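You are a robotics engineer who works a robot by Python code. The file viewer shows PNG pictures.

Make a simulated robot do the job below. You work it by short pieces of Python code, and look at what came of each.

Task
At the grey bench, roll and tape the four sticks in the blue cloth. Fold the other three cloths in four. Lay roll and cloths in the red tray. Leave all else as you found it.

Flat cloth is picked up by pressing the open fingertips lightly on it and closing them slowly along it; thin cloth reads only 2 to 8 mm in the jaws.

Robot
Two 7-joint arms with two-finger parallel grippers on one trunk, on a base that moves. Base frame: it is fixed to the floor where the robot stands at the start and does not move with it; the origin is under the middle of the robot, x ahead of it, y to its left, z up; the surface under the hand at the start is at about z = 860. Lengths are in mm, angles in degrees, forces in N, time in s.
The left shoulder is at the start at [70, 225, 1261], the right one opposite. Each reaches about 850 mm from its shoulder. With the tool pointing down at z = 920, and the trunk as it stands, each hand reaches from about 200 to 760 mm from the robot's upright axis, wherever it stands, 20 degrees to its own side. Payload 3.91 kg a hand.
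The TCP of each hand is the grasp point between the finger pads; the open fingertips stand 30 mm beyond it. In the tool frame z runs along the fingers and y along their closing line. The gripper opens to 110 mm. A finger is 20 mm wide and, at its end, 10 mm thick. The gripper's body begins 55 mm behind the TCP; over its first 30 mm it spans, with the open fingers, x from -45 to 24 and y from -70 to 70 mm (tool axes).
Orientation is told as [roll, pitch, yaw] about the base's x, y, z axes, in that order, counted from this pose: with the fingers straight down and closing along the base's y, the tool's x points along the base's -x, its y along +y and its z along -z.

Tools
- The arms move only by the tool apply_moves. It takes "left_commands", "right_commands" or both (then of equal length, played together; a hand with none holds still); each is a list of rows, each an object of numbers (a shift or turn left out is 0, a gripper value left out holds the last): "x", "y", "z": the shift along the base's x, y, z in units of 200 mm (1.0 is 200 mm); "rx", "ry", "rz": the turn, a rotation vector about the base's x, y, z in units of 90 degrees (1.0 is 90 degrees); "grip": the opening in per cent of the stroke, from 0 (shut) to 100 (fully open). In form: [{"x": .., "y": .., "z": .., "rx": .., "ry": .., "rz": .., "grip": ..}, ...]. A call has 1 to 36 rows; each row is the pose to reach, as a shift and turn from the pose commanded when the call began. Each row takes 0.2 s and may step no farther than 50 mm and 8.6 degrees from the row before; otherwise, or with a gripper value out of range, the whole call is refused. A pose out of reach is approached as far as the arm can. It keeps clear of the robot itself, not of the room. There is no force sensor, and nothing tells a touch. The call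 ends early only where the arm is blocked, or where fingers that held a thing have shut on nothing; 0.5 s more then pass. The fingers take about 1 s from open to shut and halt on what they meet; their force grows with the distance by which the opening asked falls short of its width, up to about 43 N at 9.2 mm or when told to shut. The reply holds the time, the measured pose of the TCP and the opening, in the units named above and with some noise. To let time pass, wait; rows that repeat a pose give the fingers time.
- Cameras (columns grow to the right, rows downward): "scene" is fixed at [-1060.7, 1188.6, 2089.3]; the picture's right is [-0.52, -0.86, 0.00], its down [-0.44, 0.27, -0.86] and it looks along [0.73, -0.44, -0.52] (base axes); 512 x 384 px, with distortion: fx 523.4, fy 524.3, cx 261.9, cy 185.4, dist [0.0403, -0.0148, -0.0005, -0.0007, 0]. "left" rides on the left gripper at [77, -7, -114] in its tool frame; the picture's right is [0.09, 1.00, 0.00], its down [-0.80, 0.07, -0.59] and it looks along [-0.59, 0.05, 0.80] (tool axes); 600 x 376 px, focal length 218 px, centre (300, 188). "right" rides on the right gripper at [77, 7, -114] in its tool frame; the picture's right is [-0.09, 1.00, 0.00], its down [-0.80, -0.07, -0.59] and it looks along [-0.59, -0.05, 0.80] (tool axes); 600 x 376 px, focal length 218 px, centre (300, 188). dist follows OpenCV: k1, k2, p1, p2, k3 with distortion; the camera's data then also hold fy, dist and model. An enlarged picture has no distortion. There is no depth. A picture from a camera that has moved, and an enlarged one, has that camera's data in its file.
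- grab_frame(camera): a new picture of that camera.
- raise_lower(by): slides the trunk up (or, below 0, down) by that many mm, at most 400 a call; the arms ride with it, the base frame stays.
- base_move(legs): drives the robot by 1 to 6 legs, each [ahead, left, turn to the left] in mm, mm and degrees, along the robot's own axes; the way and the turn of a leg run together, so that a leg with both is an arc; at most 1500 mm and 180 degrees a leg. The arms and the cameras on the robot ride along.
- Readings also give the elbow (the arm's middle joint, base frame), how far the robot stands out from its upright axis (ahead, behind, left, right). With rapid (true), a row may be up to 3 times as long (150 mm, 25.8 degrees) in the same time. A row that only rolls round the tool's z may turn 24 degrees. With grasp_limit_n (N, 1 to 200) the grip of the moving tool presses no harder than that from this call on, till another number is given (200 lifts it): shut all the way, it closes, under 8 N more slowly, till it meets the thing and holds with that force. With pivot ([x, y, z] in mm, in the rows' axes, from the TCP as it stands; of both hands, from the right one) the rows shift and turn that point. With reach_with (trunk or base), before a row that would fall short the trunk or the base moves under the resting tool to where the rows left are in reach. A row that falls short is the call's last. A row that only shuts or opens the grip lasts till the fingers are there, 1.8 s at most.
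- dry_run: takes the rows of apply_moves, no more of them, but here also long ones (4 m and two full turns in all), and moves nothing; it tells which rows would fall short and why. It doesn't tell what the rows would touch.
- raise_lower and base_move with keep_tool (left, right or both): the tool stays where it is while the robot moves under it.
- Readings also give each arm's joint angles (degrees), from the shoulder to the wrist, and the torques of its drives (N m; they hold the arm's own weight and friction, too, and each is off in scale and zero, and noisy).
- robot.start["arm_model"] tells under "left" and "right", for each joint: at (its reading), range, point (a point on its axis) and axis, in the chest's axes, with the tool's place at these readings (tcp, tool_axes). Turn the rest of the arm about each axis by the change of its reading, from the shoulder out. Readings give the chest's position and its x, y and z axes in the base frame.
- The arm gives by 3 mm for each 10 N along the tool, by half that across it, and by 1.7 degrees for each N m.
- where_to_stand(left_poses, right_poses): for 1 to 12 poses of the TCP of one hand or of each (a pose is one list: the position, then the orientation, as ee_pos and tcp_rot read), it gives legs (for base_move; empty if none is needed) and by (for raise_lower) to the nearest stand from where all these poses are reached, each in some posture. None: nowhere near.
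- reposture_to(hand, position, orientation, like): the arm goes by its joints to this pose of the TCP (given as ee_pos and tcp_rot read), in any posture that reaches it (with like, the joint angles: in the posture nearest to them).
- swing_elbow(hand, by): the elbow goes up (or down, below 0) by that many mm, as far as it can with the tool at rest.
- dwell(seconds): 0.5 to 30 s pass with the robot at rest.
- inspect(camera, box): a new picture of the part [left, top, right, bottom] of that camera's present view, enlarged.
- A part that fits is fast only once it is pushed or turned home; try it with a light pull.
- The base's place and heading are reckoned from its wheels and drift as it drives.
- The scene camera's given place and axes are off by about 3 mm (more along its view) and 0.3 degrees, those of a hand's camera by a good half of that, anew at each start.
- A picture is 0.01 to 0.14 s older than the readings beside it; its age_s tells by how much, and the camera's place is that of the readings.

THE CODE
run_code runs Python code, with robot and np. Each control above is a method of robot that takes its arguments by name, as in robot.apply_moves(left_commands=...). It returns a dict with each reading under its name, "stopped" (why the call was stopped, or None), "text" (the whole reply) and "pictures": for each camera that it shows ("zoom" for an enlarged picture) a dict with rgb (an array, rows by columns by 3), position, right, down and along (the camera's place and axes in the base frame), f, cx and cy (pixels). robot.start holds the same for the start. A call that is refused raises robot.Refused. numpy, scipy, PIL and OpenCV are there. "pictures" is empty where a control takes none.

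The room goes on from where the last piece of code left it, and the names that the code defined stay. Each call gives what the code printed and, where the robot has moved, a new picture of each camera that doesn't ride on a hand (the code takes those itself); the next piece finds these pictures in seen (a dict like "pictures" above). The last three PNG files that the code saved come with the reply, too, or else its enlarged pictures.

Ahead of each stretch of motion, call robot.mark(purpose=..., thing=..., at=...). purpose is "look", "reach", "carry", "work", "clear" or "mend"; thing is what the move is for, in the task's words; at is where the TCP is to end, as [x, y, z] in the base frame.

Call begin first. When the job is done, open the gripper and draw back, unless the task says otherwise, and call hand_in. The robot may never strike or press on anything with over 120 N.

Request:
begin()

```text
The code runs in /workdir/runs/start0.
time: 0.0
left_ee_pos: [349.2, 505.7, 1102.8]
left_tcp_rot: [-0.2, 0.1, 0.0]
left_grip_width: 110.0
left_joint angles: [15.5, 114.7, -16.0, 106.8, -83.6, 23.0, 101.3]
left_joint torques: [5.95, 9.54, 10.21, -4.0, 0.01, 0.04, 0.06]
left_elbow: [56.0, 500.0, 1382.0]
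right_ee_pos: [436.5, 81.7, 1143.1]
right_tcp_rot: [0.0, 0.0, 0.0]
right_grip_width: 110.0
right_joint angles: [138.3, -5.5, -119.3, 89.7, -54.6, 48.1, -172.0]
right_joint torques: [13.93, 7.37, 4.11, -7.02, 0.11, 0.12, -0.08]
right_elbow: [275.0, -179.0, 1476.0]
trunk travel left (down, up): [-756.0, 184.0]
robot x, y, heading: [-1.2, 0.9, 0.1]
stands out: [480.0, 260.0, 580.0, 280.0]
chest position: [3.7, 3.0, 1263.9]
chest axes: [[1.0, 0.0, -0.0029], [0.0, 1.0, -0.0024], [0.0029, 0.0024, 1.0]]
at 0 s; pictures: scene
```

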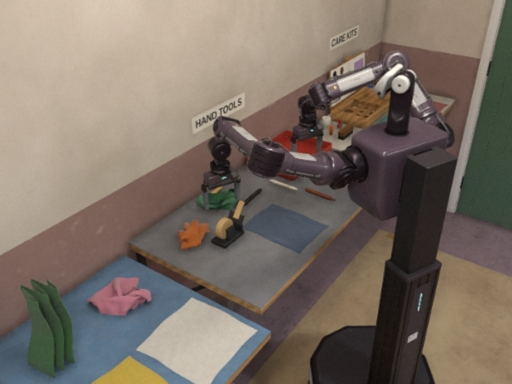

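```python
import numpy as np, cv2
from PIL import Image
print(robot.start.keys())
print(robot.start['arm_model'])
def save(p,name,scale=1):
    im=Image.fromarray(p['rgb'])
    if scale!=1: im=im.resize((int(im.width*scale),int(im.height*scale)),Image.LANCZOS)
    im.save(name)
r=robot.inspect(camera='scene',box=[120,110,380,320]); z0=r['pictures']['zoom']; save(z0,'z0.png')
print({k:v for k,v in z0.items() if k!='rgb'}, z0['rgb'].shape)
L0=robot.grab_frame(camera='left')['pictures']['left']; save(L0,'l0.png',2)
R0=robot.grab_frame(camera='right')['pictures']['right']; save(R0,'r0.png',2)
print({k:v for k,v in L0.items() if k!='rgb'})
print({k:v for k,v in R0.items() if k!='rgb'})
```

```text
dict_keys(['stopped', 'text', 'time', 'left_ee_pos', 'left_tcp_rot', 'left_grip_width', 'left_joint angles', 'left_joint torques', 'left_elbow', 'right_ee_pos', 'right_tcp_rot', 'right_grip_width', 'right_joint angles', 'right_joint torques', 'right_elbow', 'trunk travel left (down, up)', 'robot x, y, heading', 'stands out', 'chest position', 'chest axes', 'pictures', 'arm_model'])
{'left': {'at': [15.52, 114.74, -16.01, 106.8, -83.63, 23.03, 101.34], 'range': [[-66.0, 170.0], [-23.0, 147.0], [-147.0, 147.0], [2.0, 144.0], [-84.0, 84.0], [-115.0, 115.0], [-172.0, 172.0]], 'point': [[66.3, 152.0, -2.3], [66.3, 222.0, -2.1], [56.1, 303.6, 34.3], [52.2, 496.5, 119.8], [336.1, 471.2, 99.4], [342.1, 500.1, 30.5], [342.3, 500.2, -24.5]], 'axis': [[0.0, -1.0, -0.0024], [0.9628, -0.0006, 0.2703], [0.1131, -0.9073, -0.405], [-0.0295, 0.4044, -0.9141], [-0.1788, -0.9019, -0.3932], [-0.9806, 0.1958, -0.0031], [-0.0035, -0.0016, 1.0]], 'slides': [False, False, False, False, False, False, False], 'tcp': [342.7, 500.4, -159.5], 'tool_axes': [[-1.0, -0.0009, -0.0035], [-0.0009, 1.0, 0.0016], [0.0035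, 0.0016, -1.0]]}, 'right': {'at': [138.32, -5.53, -119.33, 89.67, -54.62, 48.07, -172.03], 'range': [[-66.0, 170.0], [-23.0, 147.0], [-147.0, 147.0], [2.0, 144.0], [-84.0, 84.0], [-115.0, 115.0], [-172.0, 172.0]], 'point': [[66.3, -158.0, -3.0], [66.3, -228.0, -3.2], [125.7, -219.5, 63.9], [270.4, -182.2, 212.8], [373.3, 67.3, 119.1], [428.8, 75.3, 69.3], [429.1, 75.6, 14.3]], 'axis': [[0.0, -1.0, -0.0024], [0.7488, 0.0016, -0.6628], [0.6597, 0.0947, 0.7455], [-0.6842, 0.4862, 0.5436], [0.6579, 0.0896, 0.7478], [-0.1394, 0.9902, 0.004], [0.0051, 0.0047, -1.0]], 'slides': [False, False, False, False, False, False, False], 'tcp': [429.8, 76.2, -120.7], 'tool_axes': [[-1.0, -0.0007, -0.0051], [-0.0008, 1.0, 0.0047], [0.0051, 0.0047, -1.0]]}}
{'position': array([-1060.7,  1188.6,  2089.3]), 'right': array([-0.5165, -0.8563,  0.    ]), 'down': array([-0.4412,  0.2661, -0.857 ]), 'along': array([ 0.7339, -0.4426, -0.5153]), 'f': 960.4, 'cx': 277.5, 'cy': 137.9, 'age_s': 0.116} (384, 512, 3)
{'position': array([ 272.2,  498.6, 1217.8]), 'right': array([-0.0893,  0.996 , -0.0032]), 'down': array([0.8026, 0.0739, 0.5919]), 'along': array([ 0.5898,  0.0503, -0.806 ]), 'f': 217.9, 'cx': 300.0, 'cy': 188.0, 'age_s': 0.017}
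{'position': array([ 359.1,   88.7, 1256.7]), 'right': array([ 8.670e-02,  9.962e-01, -4.000e-04]), 'down': array([ 0.802 , -0.0695,  0.5933]), 'along': array([ 0.5911, -0.0517, -0.805 ]), 'f': 217.9, 'cx': 300.0, 'cy': 188.0, 'age_s': 0.022}
at 0 s; pictures: z0.png, l0.png, r0.png
```

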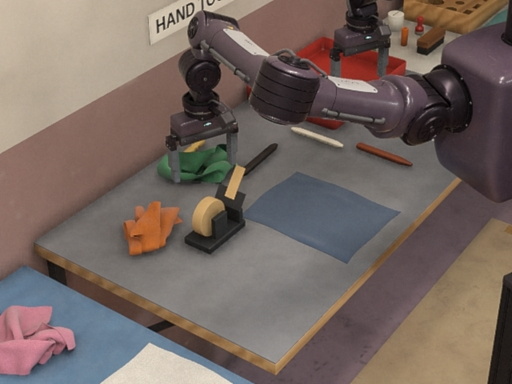

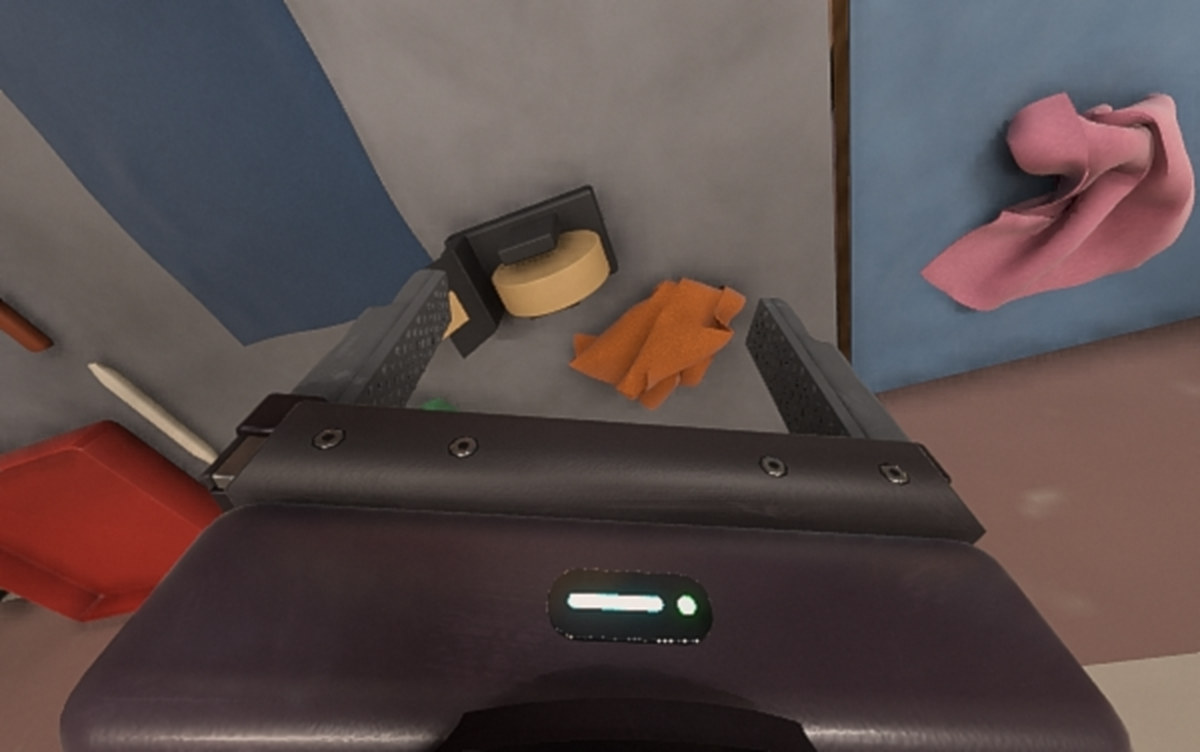

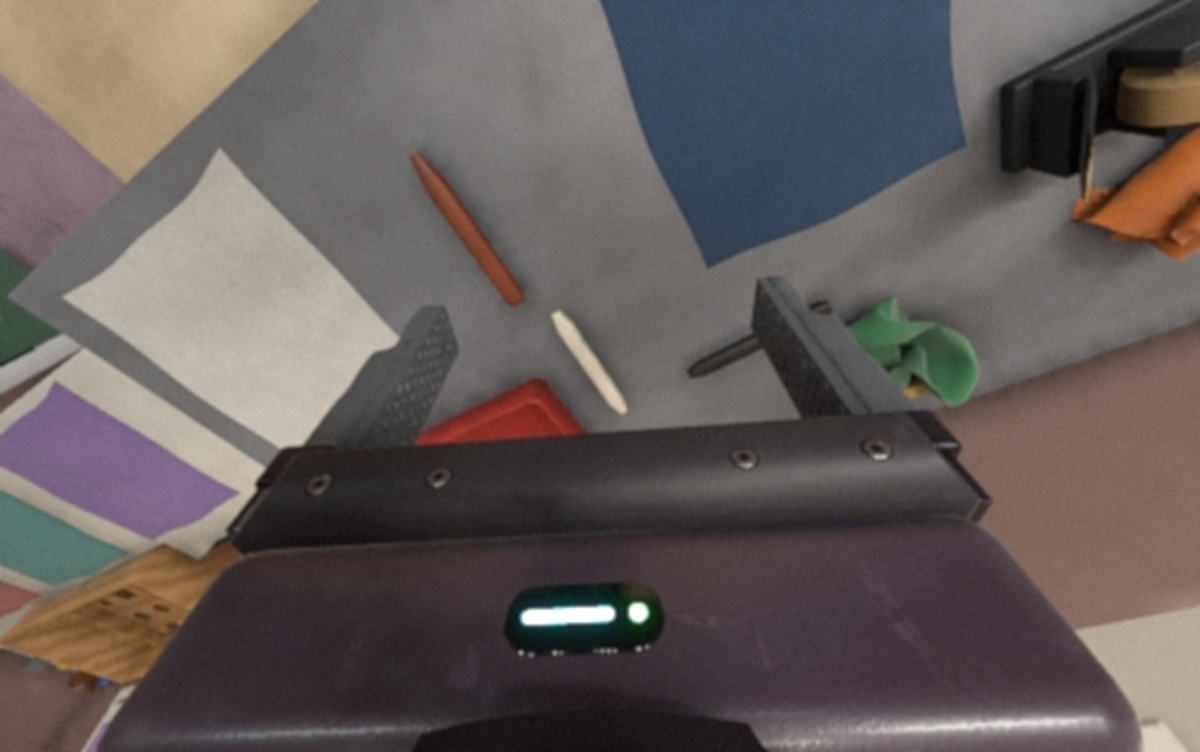

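```python
def proj(p,P):
    P=np.atleast_2d(np.array(P,float)); d=P-np.array(p['position'])
    x=d@np.array(p['right']); y=d@np.array(p['down']); z=d@np.array(p['along'])
    z=np.where(z<1,np.nan,z)
    x=x/z; y=y/z
    if 'dist' in p and p['dist'] is not None:
        k1,k2,p1,p2,k3=p['dist']; r2=x*x+y*y; s=1+k1*r2+k2*r2**2+k3*r2**3
        x,y=x*s+2*p1*x*y+p2*(r2+2*x*x), y*s+p1*(r2+2*y*y)+2*p2*x*y
    return np.stack([p['cx']+p['f']*x,p['cy']+p.get('fy',p['f'])*y],1)
def ray(p,uv):
    x=(uv[0]-p['cx'])/p['f']; y=(uv[1]-p['cy'])/p.get('fy',p['f'])
    if 'dist' in p and p['dist'] is not None:
        x,y=cv2.undistortPoints(np.array([[[x,y]]],float),np.eye(3),np.array(p['dist'],float))[0,0]
    d=x*np.array(p['right'])+y*np.array(p['down'])+np.array(p['along'])
    return d/np.linalg.norm(d)
def bp(p,uv,z=860):
    d=ray(p,uv); o=np.array(p['position']); return o+d*(z-o[2])/d[2]
def tri(obs):
    A=np.zeros((3,3)); b=np.zeros(3)
    for p,uv in obs:
        d=ray(p,uv); M=np.eye(3)-np.outer(d,d); A+=M; b+=M@np.array(p['position'])
    X=np.linalg.solve(A,b)
    return X,[np.round(proj(p,X)[0]-np.array(uv),1) for p,uv in obs]
def ortho(p,xr,yr,z=860,s=1.0,grid=50,name=None):
    # image up = +x, image left = +y
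    W=int((yr[1]-yr[0])*s); H=int((xr[1]-xr[0])*s)
    ys=yr[1]-(np.arange(W)+.5)/s; xs=xr[1]-(np.arange(H)+.5)/s
    Y,X=np.meshgrid(ys,xs); P=np.stack([X.ravel(),Y.ravel(),np.full(X.size,z)],1)
    uv=np.nan_to_num(proj(p,P),nan=-10).astype(np.float32).reshape(H,W,2)
    im=cv2.remap(p['rgb'],uv[...,0]-.5*0,uv[...,1]-.5*0,cv2.INTER_CUBIC)
    im=np.ascontiguousarray(im)
    if grid:
        ov=im.copy()
        for x in range(int(np.ceil(xr[0]/grid))*grid,int(xr[1])+1,grid):
            v=int((xr[1]-x)*s); cv2.line(ov,(0,v),(W,v),(255,255,0),1)
        for y in range(int(np.ceil(yr[0]/grid))*grid,int(yr[1])+1,grid):
            u=int((yr[1]-y)*s); cv2.line(ov,(u,0),(u,H),(255,255,0),1)
        im=cv2.addWeighted(ov,.25,im,.75,0)
        for x in range(int(np.ceil(xr[0]/grid))*grid,int(xr[1])+1,grid):
            v=int((xr[1]-x)*s); cv2.putText(im,str(x),(2,v-2),0,.4,(255,255,0),1)
        for y in range(int(np.ceil(yr[0]/grid))*grid,int(yr[1])+1,grid):
            u=int((yr[1]-y)*s); cv2.putText(im,str(y),(u+2,12),0,.4,(255,255,0),1)
    if name: Image.fromarray(im).save(name)
    return im
S0=robot.start['pictures']['scene']
print({k:v for k,v in S0.items() if k!='rgb'})
ortho(z0,(100,900),(-500,800),name='a.png')
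ortho(R0,(100,900),(-600,700),name='b.png')
ortho(L0,(100,900),(-400,900),name='c.png')
```

```text
{'position': array([-1060.7,  1188.6,  2089.3]), 'right': array([-0.5165, -0.8563,  0.    ]), 'down': array([-0.4412,  0.2661, -0.857 ]), 'along': array([ 0.7339, -0.4426, -0.5153]), 'f': 523.4, 'cx': 261.9, 'cy': 185.4, 'fy': 524.3, 'dist': array([ 0.0403, -0.0148, -0.0005, -0.0007,  0.    ]), 'model': 'radial', 'age_s': 0.116}
at 0 s; pictures: a.png, b.png, c.png
```

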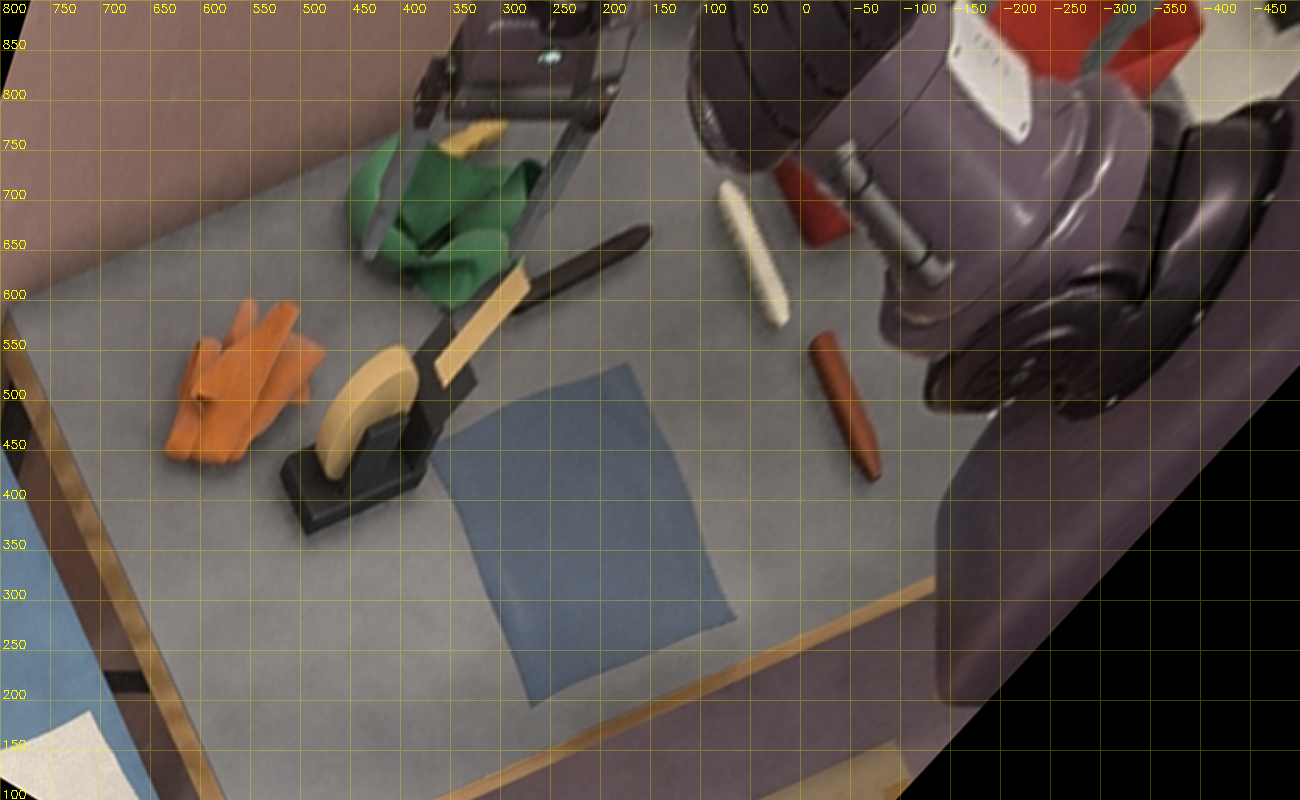

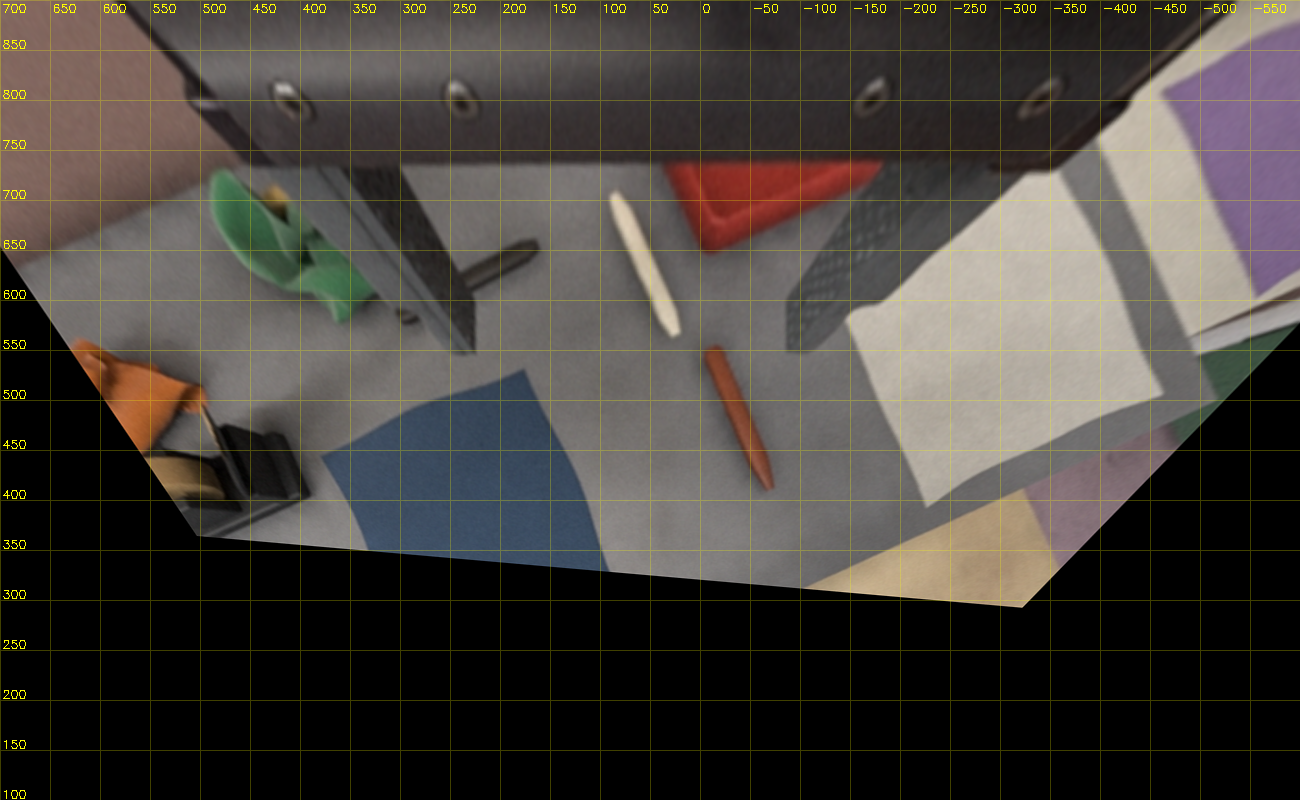

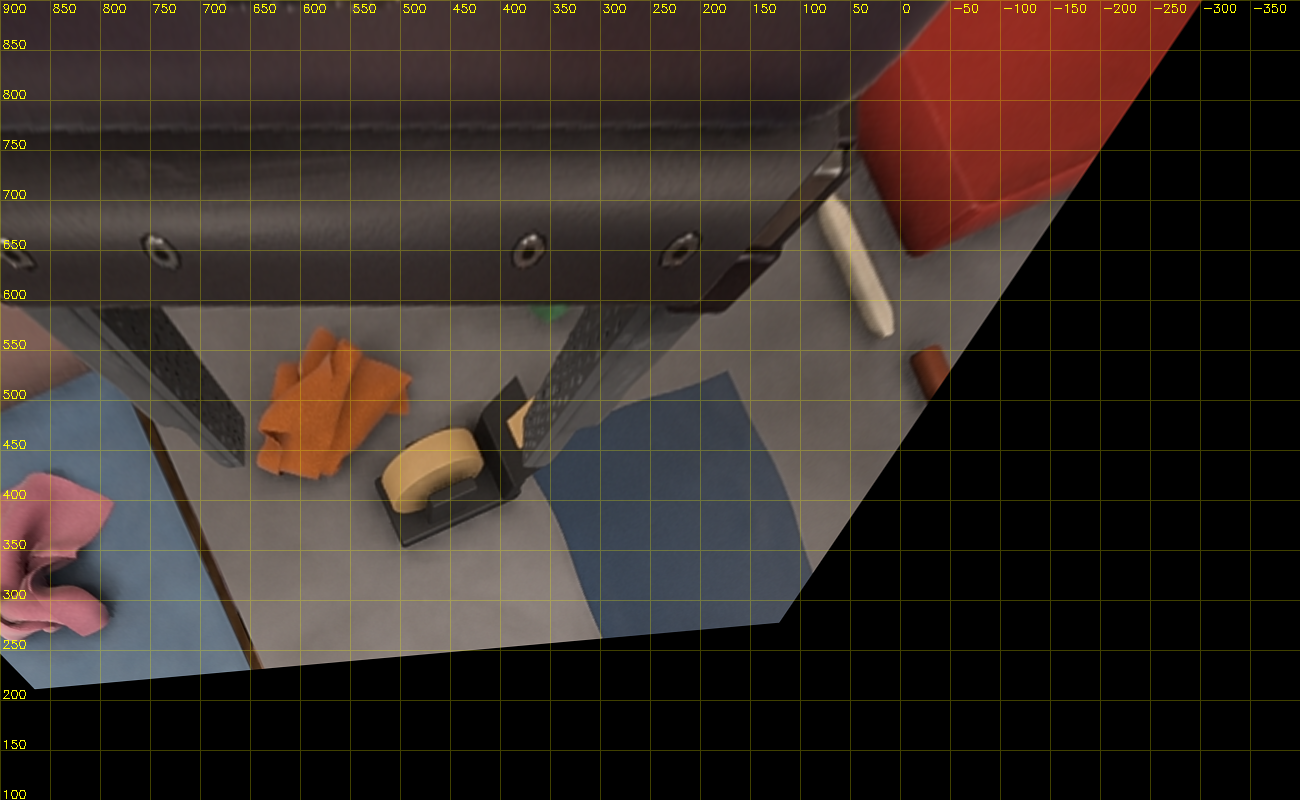

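```python
za=robot.inspect(camera='scene',box=[170,175,270,260])['pictures']['zoom']; save(za,'a.png',2)
zb=robot.inspect(camera='scene',box=[255,110,375,210])['pictures']['zoom']; save(zb,'b.png',2)
zc=robot.inspect(camera='left',box=[200,80,390,220])['pictures']['zoom']; save(zc,'c.png',2)
```

```text
at 0 s; pictures: a.png, b.png, c.png
```

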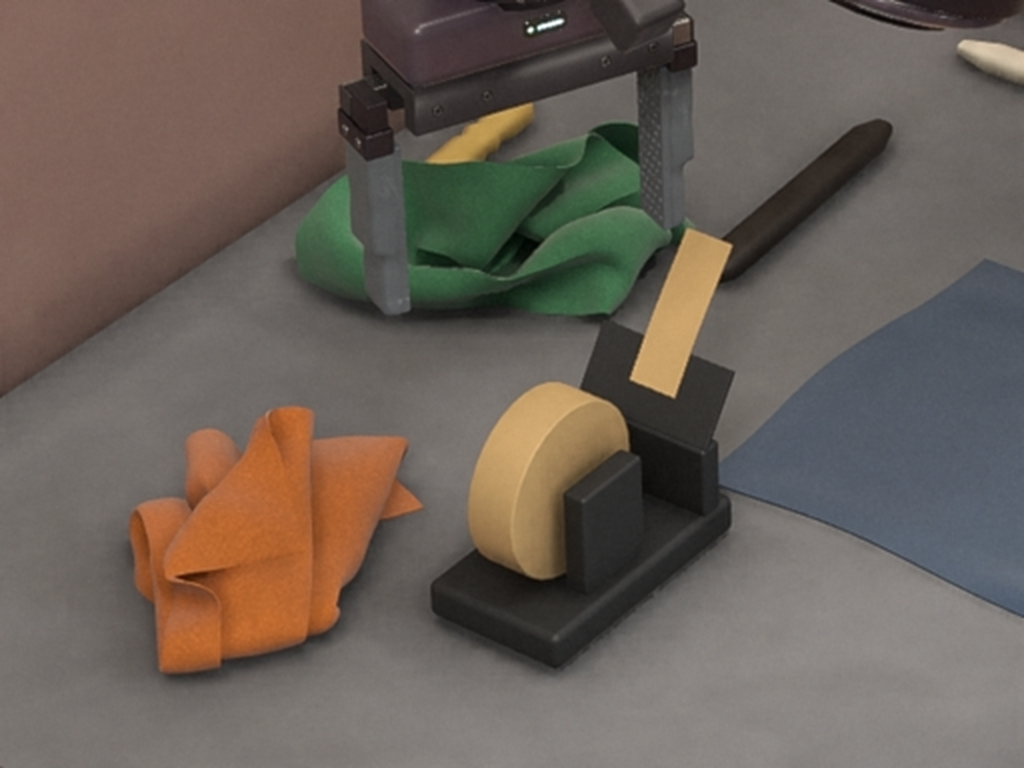

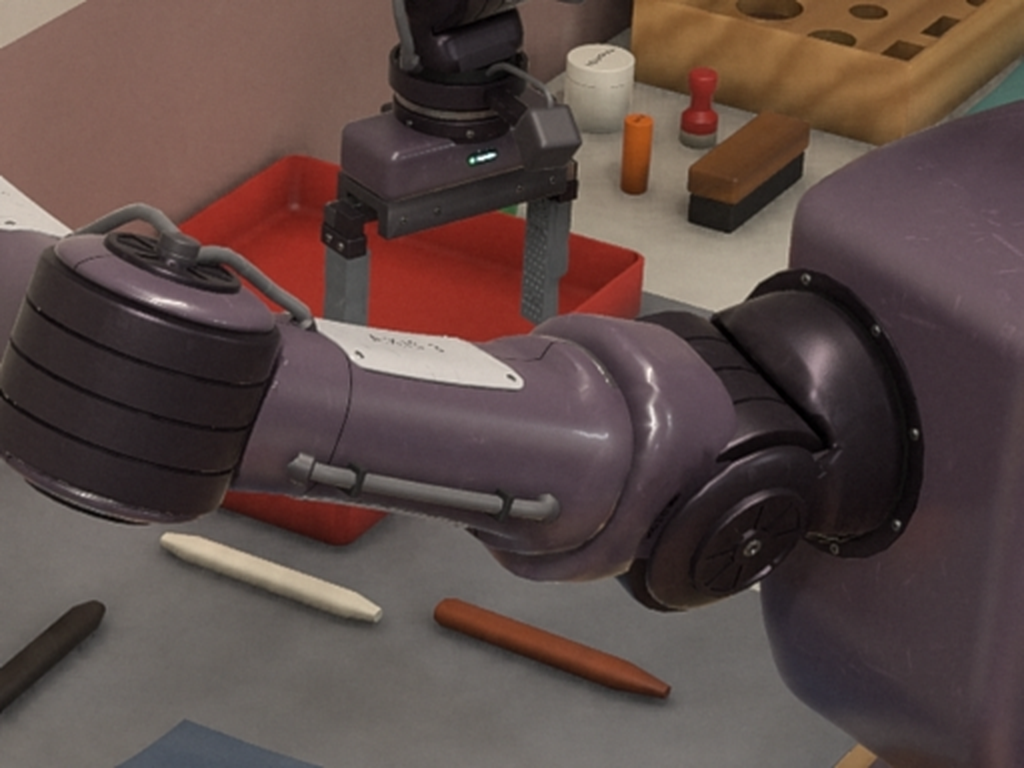

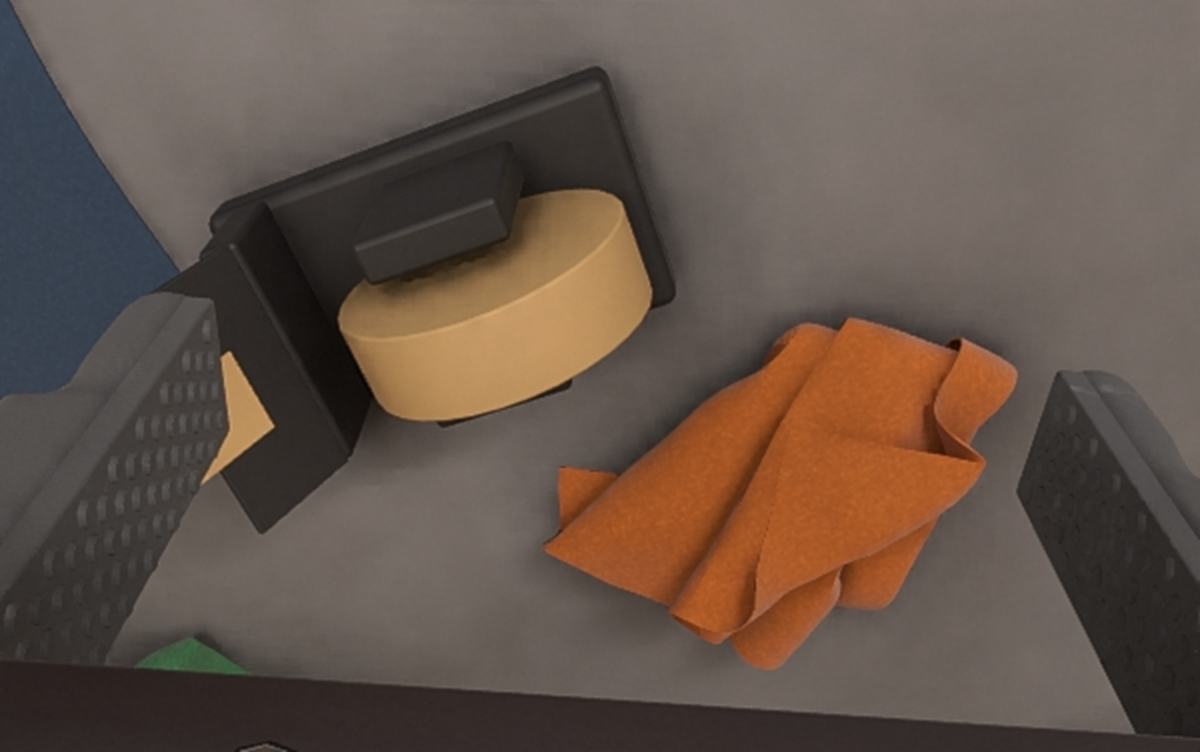

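```python
zd=robot.inspect(camera='scene',box=[110,220,450,384])['pictures']['zoom']; save(zd,'a.png',2)
ze=robot.inspect(camera='right',box=[330,110,500,220])['pictures']['zoom']; save(ze,'b.png',2)
zf=robot.inspect(camera='right',box=[180,65,350,215])['pictures']['zoom']; save(zf,'c.png',2)
for z in (za,zb,zc,zd,ze,zf): print(z['rgb'].shape,z['f'],z['cx'],z['cy'])
```

```text
(384, 512, 3) 2368.4 445.1 46.9
(384, 512, 3) 2015.4 51.8 289.5
(376, 600, 3) 585.2 313.4 290.1
(384, 512, 3) 791.4 228.7 84.3
(376, 600, 3) 744.8 -93.1 266.6
(376, 600, 3) 546.2 387.7 308.3
at 0 s; pictures: a.png, b.png, c.png
```

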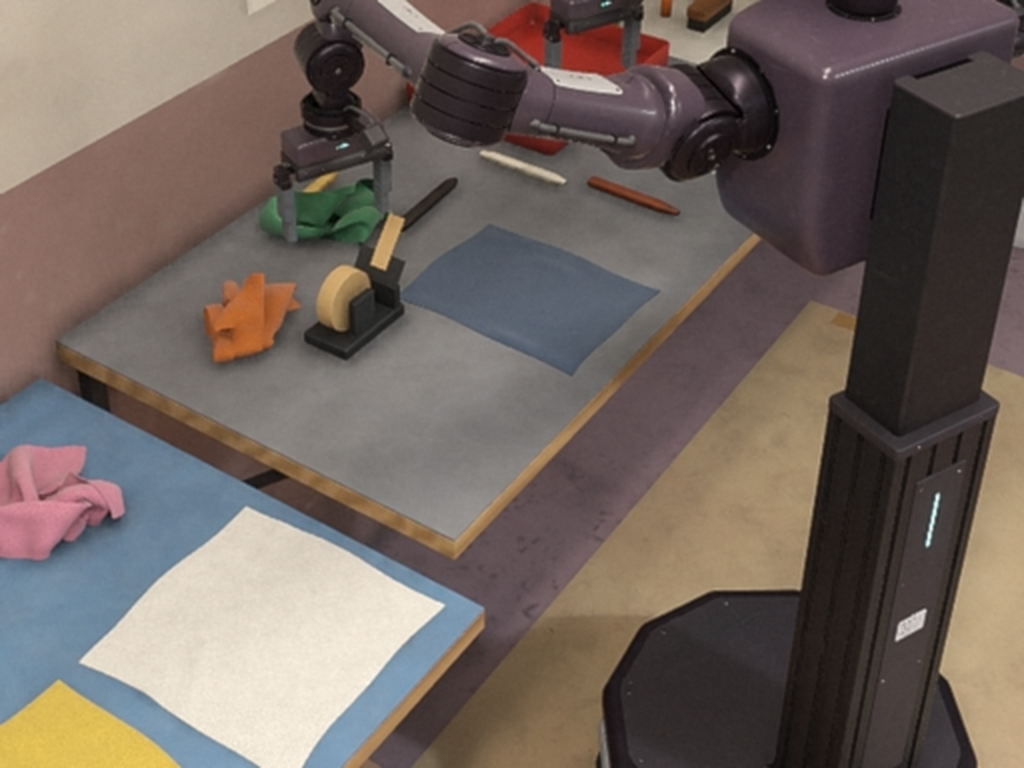

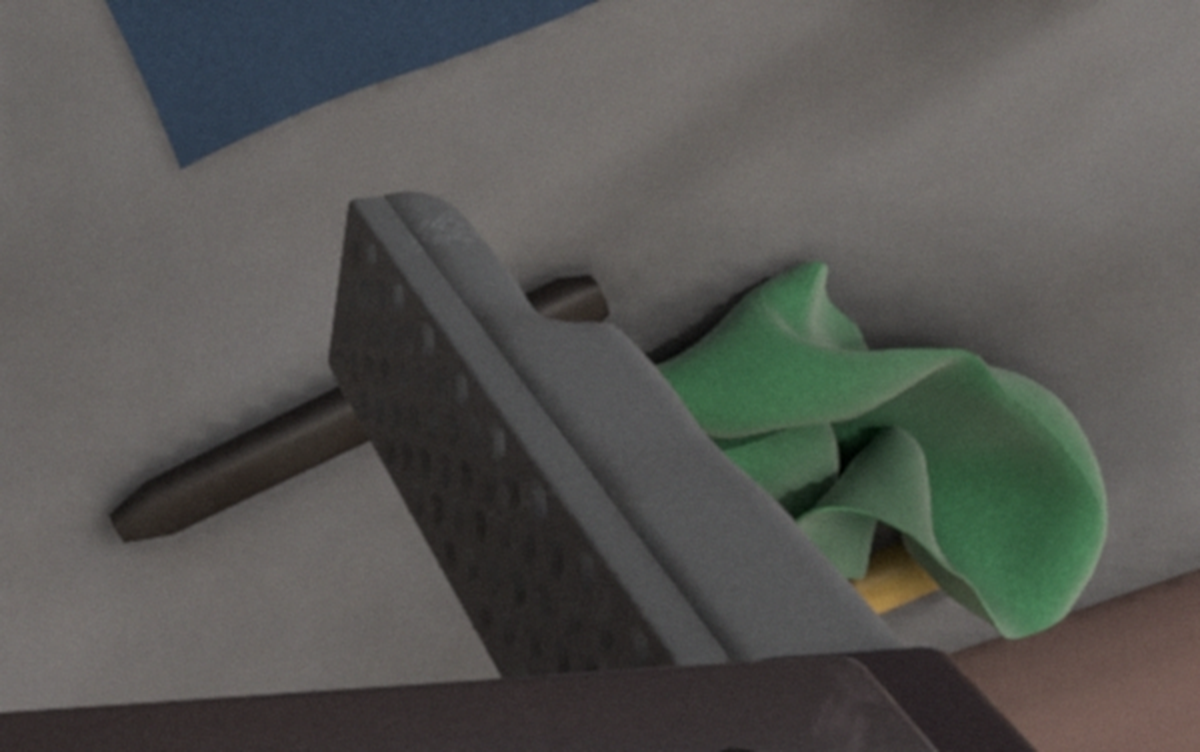

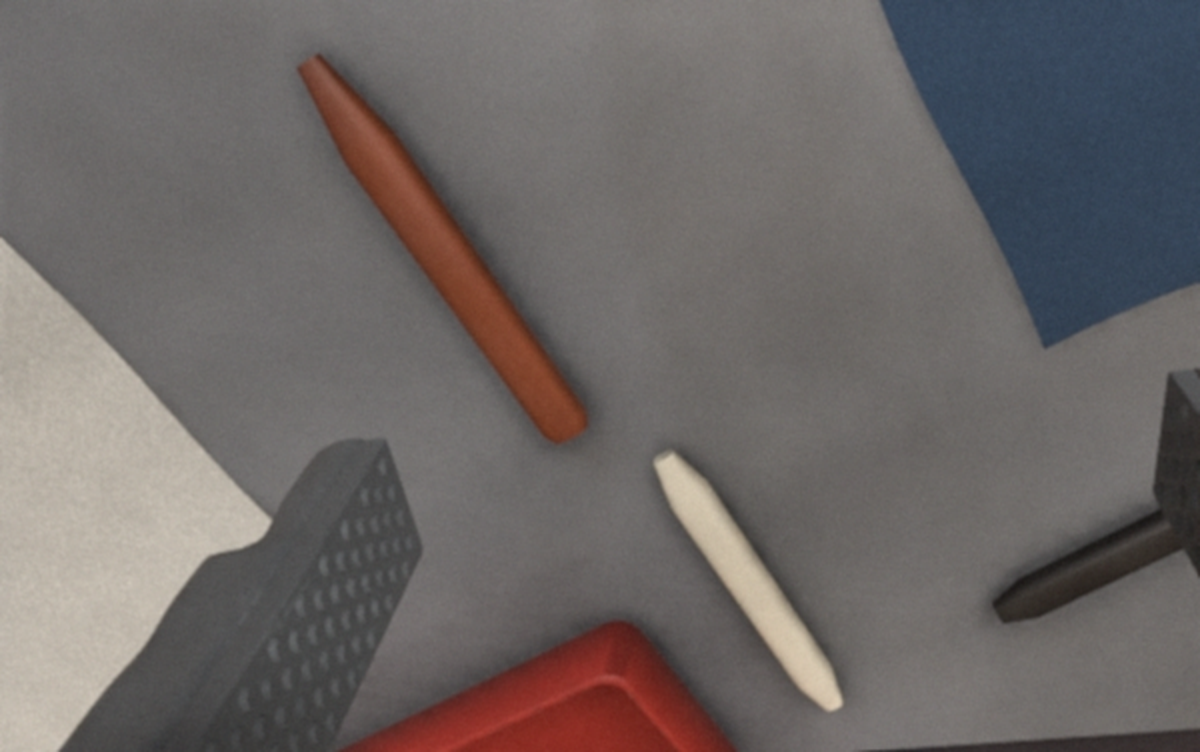

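```python
np.set_printoptions(precision=1,suppress=True,linewidth=160)
h=lambda u,v:(u/2-.25,v/2-.25)
print('blue far right',tri([(zd,h(491,225)),(zb,h(185,719)),(ze,h(182,168)),(L0,h(245,346))]))
print('blue far right',tri([(za,h(986,260)),(zf,h(1045,349))]))
print('blue far left',tri([(za,h(716,484)),(R0,h(965,146))]))
print('red tip',tri([(zb,h(668,692)),(zf,h(310,62))]))
print('red butt',tri([(zb,h(437,612)),(zf,h(573,436))]))
print('white tip',tri([(zb,h(380,616)),(zf,h(663,456))]))
print('white far',tri([(zb,h(163,541)),(zf,h(835,708))]))
print('black R',tri([(zb,h(100,609)),(ze,h(118,528))]))
print('plate far top',tri([(za,h(606,320)),(zc,h(263,533))]))
print('tape low far',tri([(za,h(631,380)),(zc,h(274,427))]))
print('tape low near',tri([(za,h(676,397)),(zc,h(230,351))]))
TH=np.radians(24.0)
for nm,uv in [('NL',h(457,543)),('FL',h(57,343)),('near',h(755,236))]:
    print(nm,bp(zd,uv,860))
print(bp(R0,h(318,0)),bp(R0,h(10,296)))
from scipy.spatial.transform import Rotation as Rot
AM=robot.start['arm_model']
def fk(hand,q,full=False):
    m=AM[hand]; R=np.eye(3); t=np.zeros(3); pts=[]; axs=[]
    for i in range(7):
        a=np.array(m['axis'][i]); a=a/np.linalg.norm(a); p=np.array(m['point'][i])
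        pts.append(R@p+t); axs.append(R@a)
        Ri=Rot.from_rotvec(a*np.radians(q[i]-m['at'][i])).as_matrix()
        t=R@(p-Ri@p)+t; R=R@Ri
    P=R@np.array(m['tcp'])+t; O=R@np.array(m['tool_axes']).T
    return (P,O,np.array(pts),np.array(axs)) if full else (P,O)
print(fk('left',AM['left']['at']), fk('left',[0,0,0,0,0,0,0],True))
print(fk('right',[0,0,0,0,0,0,0],True))
```

```text
blue far right (array([529.2, 175.8, 864. ]), [array([-0.3, -0.1]), array([0.9, 1.3]), array([-0.1, -2.6]), array([-0.1,  1.3])])
blue far right (array([531. , 175.9, 863.6]), [array([-0.1,  0.1]), array([0. , 0.1])])
blue far left (array([441.7, 374.6, 863.4]), [array([-1.9, -1.3]), array([-0.7, -1. ])])
red tip (array([410.2, -67.3, 868. ]), [array([-1. ,  0.3]), array([-1.6, -0.6])])
red butt (array([550.2,  -8.7, 866.1]), [array([-0.2,  0.1]), array([-0., -0.])])
white tip (array([559.9,  25.6, 869.4]), [array([-0.7, -0.1]), array([-0.6, -0.5])])
white far (array([699. ,  86.7, 868.3]), [array([-0.4, -0.2]), array([-0.2, -0.4])])
black R (array([648.3, 161. , 870.6]), [array([-0.4, -0.1]), array([-0.3, -0.5])])
plate far top (array([459.3, 414.9, 952.8]), [array([0.3, 0.1]), array([0.6, 0.3])])
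tape low far (array([435.8, 415.9, 935.6]), [array([0.4, 0.1]), array([0.7, 0.4])])
tape low near (array([413.4, 406.5, 936.7]), [array([0. , 0.1]), array([0.2, 0.1])])
NL [ 18.3 539.  860. ]
FL [585.7 792.3 860. ]
near [ 317.4 -131.1  860. ]
[ 311.5 -103.3  860. ] [ 500.4 -514.   860. ]
(array([ 342.7,  500.4, -159.5]), array([[-1., -0.,  0.],
       [-0.,  1.,  0.],
       [-0.,  0., -1.]])) (array([  68.6,  223.9, -852.1]), array([[-1., -0.,  0.],
       [-0.,  1.,  0.],
       [-0.,  0., -1.]]), array([[  66.3,  152. ,   -2.3],
       [  66.3,  222. ,   -2.1],
       [  66.5,  222.2,  -92. ],
       [  87.1,  222.7, -302.1],
       [  68. ,  223.3, -587.2],
       [  68.2,  223.5, -662.1],
       [  68.3,  223.6, -717.1]]), array([[ 0., -1., -0.],
       [ 1.,  0.,  0.],
       [-0., -0.,  1.],
       [ 0., -1., -0.],
       [ 1.,  0.,  0.],
       [ 0., -1., -0.],
       [-0., -0.,  1.]]))
(array([  68.7, -226. , -853.1]), array([[-1.,  0.,  0.],
       [ 0.,  1.,  0.],
       [-0.,  0., -1.]]), array([[  66.3, -158. ,   -3. ],
       [  66.3, -228. ,   -3.1],
       [  66.5, -227.8,  -93.2],
       [  87.1, -227.4, -303.1],
       [  67.9, -226.6, -588.1],
       [  68.1, -226.4, -663.1],
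       [  68.3, -226.3, -718.1]]), array([[ 0., -1., -0.],
       [-1.,  0., -0.],
       [ 0.,  0., -1.],
       [-0., -1., -0.],
       [-1.,  0., -0.],
       [-0., -1., -0.],
       [ 0.,  0., -1.]]))
at 0 s; pictures: none, as the robot has not moved
```

```python
TH=np.radians(24.05); RB=Rot.from_rotvec([0,0,TH]).as_matrix()
B2W=lambda p: RB@np.array(p,float); W2B=lambda p: RB.T@np.array(p,float)
def camB(p):
    q=dict(p)
    for k in ('position','right','down','along'): q[k]=W2B(p[k])
    return q
def bpp(p,uv,axis,val):
    d=ray(p,uv); o=np.array(p['position']); return o+d*(val-o[axis])/d[axis]
zaB,zbB,zcB,zdB,zeB,zfB,R0B,L0B=[camB(p) for p in (za,zb,zc,zd,ze,zf,R0,L0)]
print('tape low',W2B([435.8,415.9,935.6]),W2B([413.4,406.5,936.7]),'plate top',W2B([459.3,414.9,952.8]))
print('tape top',bpp(zaB,h(688,229),0,567.4),bpp(zaB,h(733,245),0,543.2))
print('yellow',bp(zaB,h(530,113),869),bp(zaB,h(450,157),869),bp(zeB,h(895,582),869))
print('black',bp(zeB,h(118,528),869),bp(zeB,h(600,296),869))
print('white',bp(zfB,h(663,456),869),bp(zfB,h(835,708),869))
print('red',bp(zfB,h(310,62),869),bp(zfB,h(573,436),869))
print('blue',[bp(zdB,h(*p),863.5) for p in [(573,374),(659,292),(491,225),(400,298)]])
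print('wall',bp(zaB,h(0,398),861),bp(zaB,h(320,185),861),bp(zeB,h(1190,570),861))
print('white cloth',[bp(R0B,h(*p),863) for p in [(220,149),(63,296),(397,335),(275,445)]])
print('tray rim', [bp(zbB,h(*p),905) for p in [(293,155),(642,252)]], bp(zbB,h(342,545),861))
def ik(hand,P,O,q0,it=60,wq=0.0):
    q=np.array(q0,float); rg=np.array(AM[hand]['range'])
    for _ in range(it):
        p,o,pts,ax=fk(hand,q,True)
        e=np.r_[(P-p)/200,Rot.from_matrix(O@o.T).as_rotvec()]
        if np.linalg.norm(e)<1e-3: break
        J=np.vstack([np.cross(ax,p-pts).T/200,ax.T])
        W=np.ones(7)
        for k in range(3):
            Jw=J*W; dq=W*(Jw.T@np.linalg.solve(Jw@Jw.T+0.003*np.eye(6),e))
            bad=((q<=rg[:,0]+1e-6)&(dq<0))|((q>=rg[:,1]-1e-6)&(dq>0))
            if not bad.any(): break
            W[bad]=0
        dq=np.degrees(dq); dq*=min(1,20/max(1e-9,np.abs(dq).max()))
        q=np.clip(q+dq,rg[:,0],rg[:,1])
    return q,np.linalg.norm(e)
D0=np.diag([-1.,1,-1])
def ori(yaw=0,tu=0,tv=0):
    # tu: hand's body leans to +u by tu ; tv: body leans to +v by tv
    return (Rot.from_rotvec([0,np.radians(tu),0])*Rot.from_rotvec([-np.radians(tv),0,0])*Rot.from_rotvec([0,0,np.radians(yaw)])).as_matrix()@D0
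def sols(hand,P,O,n=12,seed=0):
    rs=np.random.RandomState(seed); rg=np.array(AM[hand]['range']); out=[]
    for i in range(n):
        q,e=ik(hand,np.array(P,float),O,rg[:,0]+(rg[:,1]-rg[:,0])*(.2+.6*rs.rand(7)))
        if e<2e-3: out.append((np.minimum(q-rg[:,0],rg[:,1]-q).min(),q,fk(hand,q,True)[2][3]))
    return sorted(out,key=lambda t:-t[0])
for hand,yaw,y in (('right',90,-55),('left',-90,55)):
  for tu in (-30,0,45):
    s=sols(hand,[400,y,895-1264],ori(yaw,tu))
    print(hand,tu); [print('  ',round(a),b,c) for a,b,c in s[:4]]
```

```text
tape low [567.5 202.2 935.6] [543.2 202.7 936.7] plate top [588.5 191.7 952.8]
tape top [567.4 160.2 990.6] [543.2 160.4 991.5]
yellow [812.4 -30.6 869. ] [818.6  24.3 869. ] [804.8  99.2 869. ]
black [ 659.4 -117.4  869. ] [649.4  36.1 869. ]
white [ 522.5 -204.8  869. ] [ 673.7 -205.6  869. ]
red [ 348.  -227.5  869. ] [ 497.9 -230.9  869. ]
blue [array([283.1, 166.9, 863.5]), array([279.9, -47.7, 863.5]), array([554.4, -55.7, 863.5]), array([554.6, 160.2, 863.5])]
wall [862.5 292.7 861. ] [862.7  70.8 861. ] [856.3 189.8 861. ]
white cloth [array([ 267.8, -364.9,  863. ]), array([ 273.8, -622.9,  863. ]), array([ 467. , -366.7,  863. ]), array([ 511.8, -620.1,  863. ])]
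tray rim [array([ 859.8, -640.5,  905. ]), array([ 590. , -645.1,  905. ])] [ 589.2 -273.2  861. ]
right -30
   23 [  7.   23.  -40.6 120.6 -43.3 -88.3  -1.1] [ 116.6 -332.6 -280.5]
   22 [  9.   28.9 -51.2 122.3  -6.2 -87.4 -27.2] [ 121.9 -358.6 -268.2]
   16 [ 24.1  27.6 -77.4 118.1  67.6 -90.2 -78.8] [ 183.4 -349.1 -252.2]
   13 [ 25.1  27.3 -78.5 117.7  70.5 -90.6 -80.8] [ 187.5 -347.4 -251.1]
right 0
   14 [ 108.8   10.7 -132.5  106.9  -48.2    7.6   91.9] [ 352.  -269.3   80.9]
   6 [  82.1   23.4 -100.5  102.1  -78.3   -9.8   78.4] [ 346.4 -329.   -44.9]
   3 [ 78.8  23.9 -96.5 101.5 -81.4 -12.1  77.3] [ 343.  -331.1  -59.7]
   2 [   2.7   -1.3  -27.5  109.8    0.2 -113.1  -62.7] [  99.1 -211.4 -301.6]
right 45
   7 [  93.4   -5.9 -140.3   60.9  -71.3   67.4   55.1] [ 363.7 -184.1    0.3]
   3 [  90.4   -5.9 -136.3   56.5  -80.7   64.1   47.6] [ 363.4 -183.4  -14.4]
   0 [  89.3   -5.8 -134.6   54.8  -84.    62.4   45.1] [ 363.2 -183.5  -20.1]
left -30
   23 [  6.3  23.7 -39.9 121.2 -42.3 -87.6  -2.3] [ 113.   331.7 -278.1]
   21 [  7.9  29.2 -50.1 122.8  -5.7 -86.7 -28.3] [ 116.9  355.8 -266.6]
   20 [ 21.1  28.2 -74.1 119.1  63.7 -88.9 -77.6] [ 170.7  347.6 -254.6]
   15 [ 22.7  27.7 -75.9 118.4  68.9 -89.5 -81.3] [ 177.3  344.7 -253.2]
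left 0
   14 [ 108.9   11.6 -132.8  107.4  -48.     7.3   91.3] [351.3 267.9  82.1]
   6 [  81.9   24.5 -100.3  102.7  -78.2  -10.    77.8] [344.3 328.4 -44.2]
   3 [ 78.4  24.9 -96.  102.  -81.4 -12.4  76.7] [340.7 330.6 -59.6]
   2 [   1.9   -2.   -25.8  110.3   -2.  -112.9  -62.3] [  95.   203.6 -300.8]
left 45
   7 [  93.5   -5.1 -140.    61.4  -71.4   66.9   54.6] [364.3 182.4   1.4]
   3 [  90.5   -4.9 -136.    57.2  -80.6   63.5   47.4] [364.1 182.2 -13.1]
   0 [  89.3   -4.8 -134.1   55.4  -84.    61.7   44.8] [363.9 182.6 -19.1]
at 0 s; pictures: none, as the robot has not moved
```

```python
def best(hand,P,O,stand,zc=1264,n=14,f=None):
    Pc=np.array(P,float)-np.array([stand[0]+4,stand[1]+3,zc])
    s=sols(hand,Pc,O,n)
    if f: s=[t for t in s if f(t[1])]
    return (round(s[0][0]),s[0][1].round(),s[0][2].round()) if s else None
fam=lambda q:q[4]<-10
for u0 in (120,150):
    print('u0',u0)
    print(' R yellow',best('right',[802,5,893],ori(90,-15),(u0,57),f=fam))
    print(' L yellow',best('left',[802,5,893],ori(-90,-15),(u0,57),f=fam))
    print(' L black',best('left',[654,-41,893],ori(-90),(u0,57),f=fam))
    print(' R red',best('right',[422,-229,893],ori(180),(u0,57),f=fam))
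    print(' R white',best('right',[598,-205,893],ori(180),(u0,57),f=fam))
    print(' R place',best('right',[375,57,897],ori(90),(u0,57),f=fam))
    print(' L place',best('left',[375,57,897],ori(-90),(u0,57),f=fam))
for u0 in (0,60):
  for zc in (1264,1360):
    print('roll u0',u0,zc)
    for u,tu in ((295,0),(375,-30),(400,0),(450,45)):
        print('  ',u,tu,best('right',[u,5,895],ori(90,tu,-10),(u0,57),zc,f=fam))
```

```text
u0 120
 R yellow (21, array([ 63.,  -2., -39.,  30., -58., -58.,  -6.]), array([ 341., -206., -124.]))
 L yellow (4, array([ 60., -19., -24.,  22., -14., -70., -46.]), array([ 320.,  116., -124.]))
 L black (3, array([  88.,  -20., -119.,   40.,  -69.,   20.,   64.]), array([342., 104., -23.]))
 R red (11, array([-51., 121.,  17., 133., -49.,  -9., -32.]), array([ 203., -482.,   82.]))
 R white (0, array([ 69.,  51., -80.,  92., -84., -13., -51.]), array([ 258., -449.,  -73.]))
 R place (21, array([  98.,    4., -118.,  123.,  -63.,   -7.,  115.]), array([ 365., -229.,   29.]))
 L place (21, array([  98.,    4., -118.,  123.,  -63.,   -7.,  115.]), array([365., 223.,  30.]))
u0 150
 R yellow (23, array([  87.,    3., -113.,   47.,  -61.,    2.,   49.]), array([ 366., -224.,  -28.]))
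 L yellow (10, array([ 56., -13., -31.,  34., -39., -72., -20.]), array([ 316.,  142., -150.]))
 L black (9, array([  88.,  -14., -113.,   52.,  -70.,   12.,   69.]), array([352., 130., -19.]))
 R red (8, array([ 62.,  82., -87., 136., -74., -21., -40.]), array([ 120., -523.,  -32.]))
 R white (2, array([-64., 141.,  31., 106., -46.,   9., -30.]), array([ 288., -411.,   86.]))
 R place (18, array([  97.,    1., -117.,  126.,  -63.,   -9.,  121.]), array([ 365., -214.,   26.]))
 L place (18, array([  97.,    0., -118.,  126.,  -63.,   -9.,  121.]), array([365., 206.,  29.]))
roll u0 0 1264
   295 0 (16, array([  95.,   29., -120.,  128.,  -55.,  -13.,   93.]), array([ 337., -358.,   10.]))
   375 -30 (18, array([ 15.,  34., -47., 126., -65., -72.,  30.]), array([ 149., -383., -247.]))
   400 0 (22, array([  89.,   31., -109.,  109.,  -62.,   -5.,   76.]), array([ 334., -364.,  -16.]))
   450 45 (2, array([  92.,   -5., -145.,   52.,  -60.,   77.,   59.]), array([ 365., -191.,   -8.]))
roll u0 0 1360
   295 0 (30, array([  72.,   31., -115.,  114.,  -53.,  -25.,   75.]), array([ 317., -368.,  -94.]))
   375 -30 (30, array([  53.,   41., -105.,  114.,  -22.,  -58.,   33.]), array([ 257., -409., -150.]))
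   400 0 (27, array([  72.,   29., -107.,   97.,  -57.,  -14.,   64.]), array([ 324., -355.,  -93.]))
   450 45 (0, array([  50.,  -10.,   33.,    9.,  -62., -115.,  -18.]), array([ 304., -184., -182.]))
roll u0 60 1264
   295 0 (8, array([  87.,   29., -115.,  136.,  -62.,  -23.,  100.]), array([ 338., -355.,  -25.]))
   375 -30 (10, array([ 17.,  40., -58., 134., -61., -76.,  38.]), array([ 147., -408., -230.]))
   400 0 (24, array([  93.,   31., -116.,  120.,  -57.,   -9.,   86.]), array([ 334., -365.,    2.]))
   450 45 (14, array([  90.,    9., -126.,   70.,  -70.,   56.,   61.]), array([ 365., -257.,  -13.]))
roll u0 60 1360
   295 0 (23, array([  59.,   35., -107.,  121.,  -60.,  -38.,   75.]), array([ 283., -384., -142.]))
   375 -30 (18, array([  70.,   31., -129.,  121.,  -21.,  -63.,   54.]), array([ 312., -369., -105.]))
   400 0 (28, array([  71.,   31., -109.,  107.,  -56.,  -21.,   70.]), array([ 315., -368.,  -98.]))
   450 45 (13, array([  76.,   -1., -131.,   49.,  -71.,   56.,   50.]), array([ 354., -210.,  -89.]))
at 0 s; pictures: none, as the robot has not moved
```

```python
import time
HANDS=('left','right')
cmd={}; grip={'left':110.,'right':110.}; last={'r':robot.start}
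def meas(hand,r=None):
    r=r or last['r']
    return W2B(r[hand+'_ee_pos']), RB.T@Rot.from_euler('xyz',r[hand+'_tcp_rot'],degrees=True).as_matrix()@D0
def sync(hands=HANDS):
    for k in hands: cmd[k]=meas(k)
def ang(O):
    b=-O[:,2]; tu=np.degrees(np.arctan2(b[0],b[2])); tv=np.degrees(np.arcsin(b[1]))
    M=ori(0,tu,tv).T@O
    return np.array([-np.degrees(np.arctan2(M[1,0],M[0,0])),tu,tv])
def report(r=None):
    r=r or last['r']
    print('t',r['time'],'stopped',r['stopped'])
    for k in HANDS:
        P,O=meas(k,r); print(k,P,ang(O),'err',P-cmd[k][0],'w',r[k+'_grip_width'],'q',np.array(r[k+'_joint angles']).round())
    x=r['robot x, y, heading']; print('stand',W2B([x[0],x[1],0])[:2],round(x[2]-24.05,1),'chest z',r['chest position'][2])
def mark(purpose,thing,at): robot.mark(purpose=purpose,thing=thing,at=[float(round(x,1)) for x in B2W(at)])
def snap(cam,box=None):
    if box is None: return camB(robot.grab_frame(camera=cam)['pictures'][cam])
    return camB(robot.inspect(camera=cam,box=[int(b) for b in box])['pictures']['zoom'])
def drive_to(u,v,hd=0,**kw):
    x=last['r']['robot x, y, heading']; T=B2W([u,v,0])[:2]-np.array(x[:2]); th=np.radians(24.05+hd-x[2])
    a=-np.radians(x[2])-th/2; s=1 if abs(th)<1e-6 else np.sin(th/2)/(th/2)
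    d=np.array([[np.cos(a),-np.sin(a)],[np.sin(a),np.cos(a)]])@T/s
    last['r']=robot.base_move(legs=[[float(d[0]),float(d[1]),float(np.degrees(th))]],**kw); sync(); report()
sync()
mark('reach','sticks',[576,138,1143])
drive_to(140,57)
L1=snap('left'); R1=snap('right'); save(L1,'a.png',2); save(R1,'b.png',2)
ortho(R1,(400,900),(-400,500),z=868,s=1.4,name='c.png');
```

```text
t 2.2 stopped None
left [ 484.9  563.8 1103. ] [0.5 0.2 0.2] err [0. 0. 0.] w 110.0 q [ 15. 115. -16. 107. -84.  23. 101.]
right [ 574.8  140.3 1143. ] [0.4 0.1 0. ] err [0. 0. 0.] w 110.0 q [ 138.   -6. -119.   90.  -55.   48. -172.]
stand [138.   55.1] 0.3 chest z 1263.9
at 2 s; pictures: scene, a.png, b.png, c.png
```

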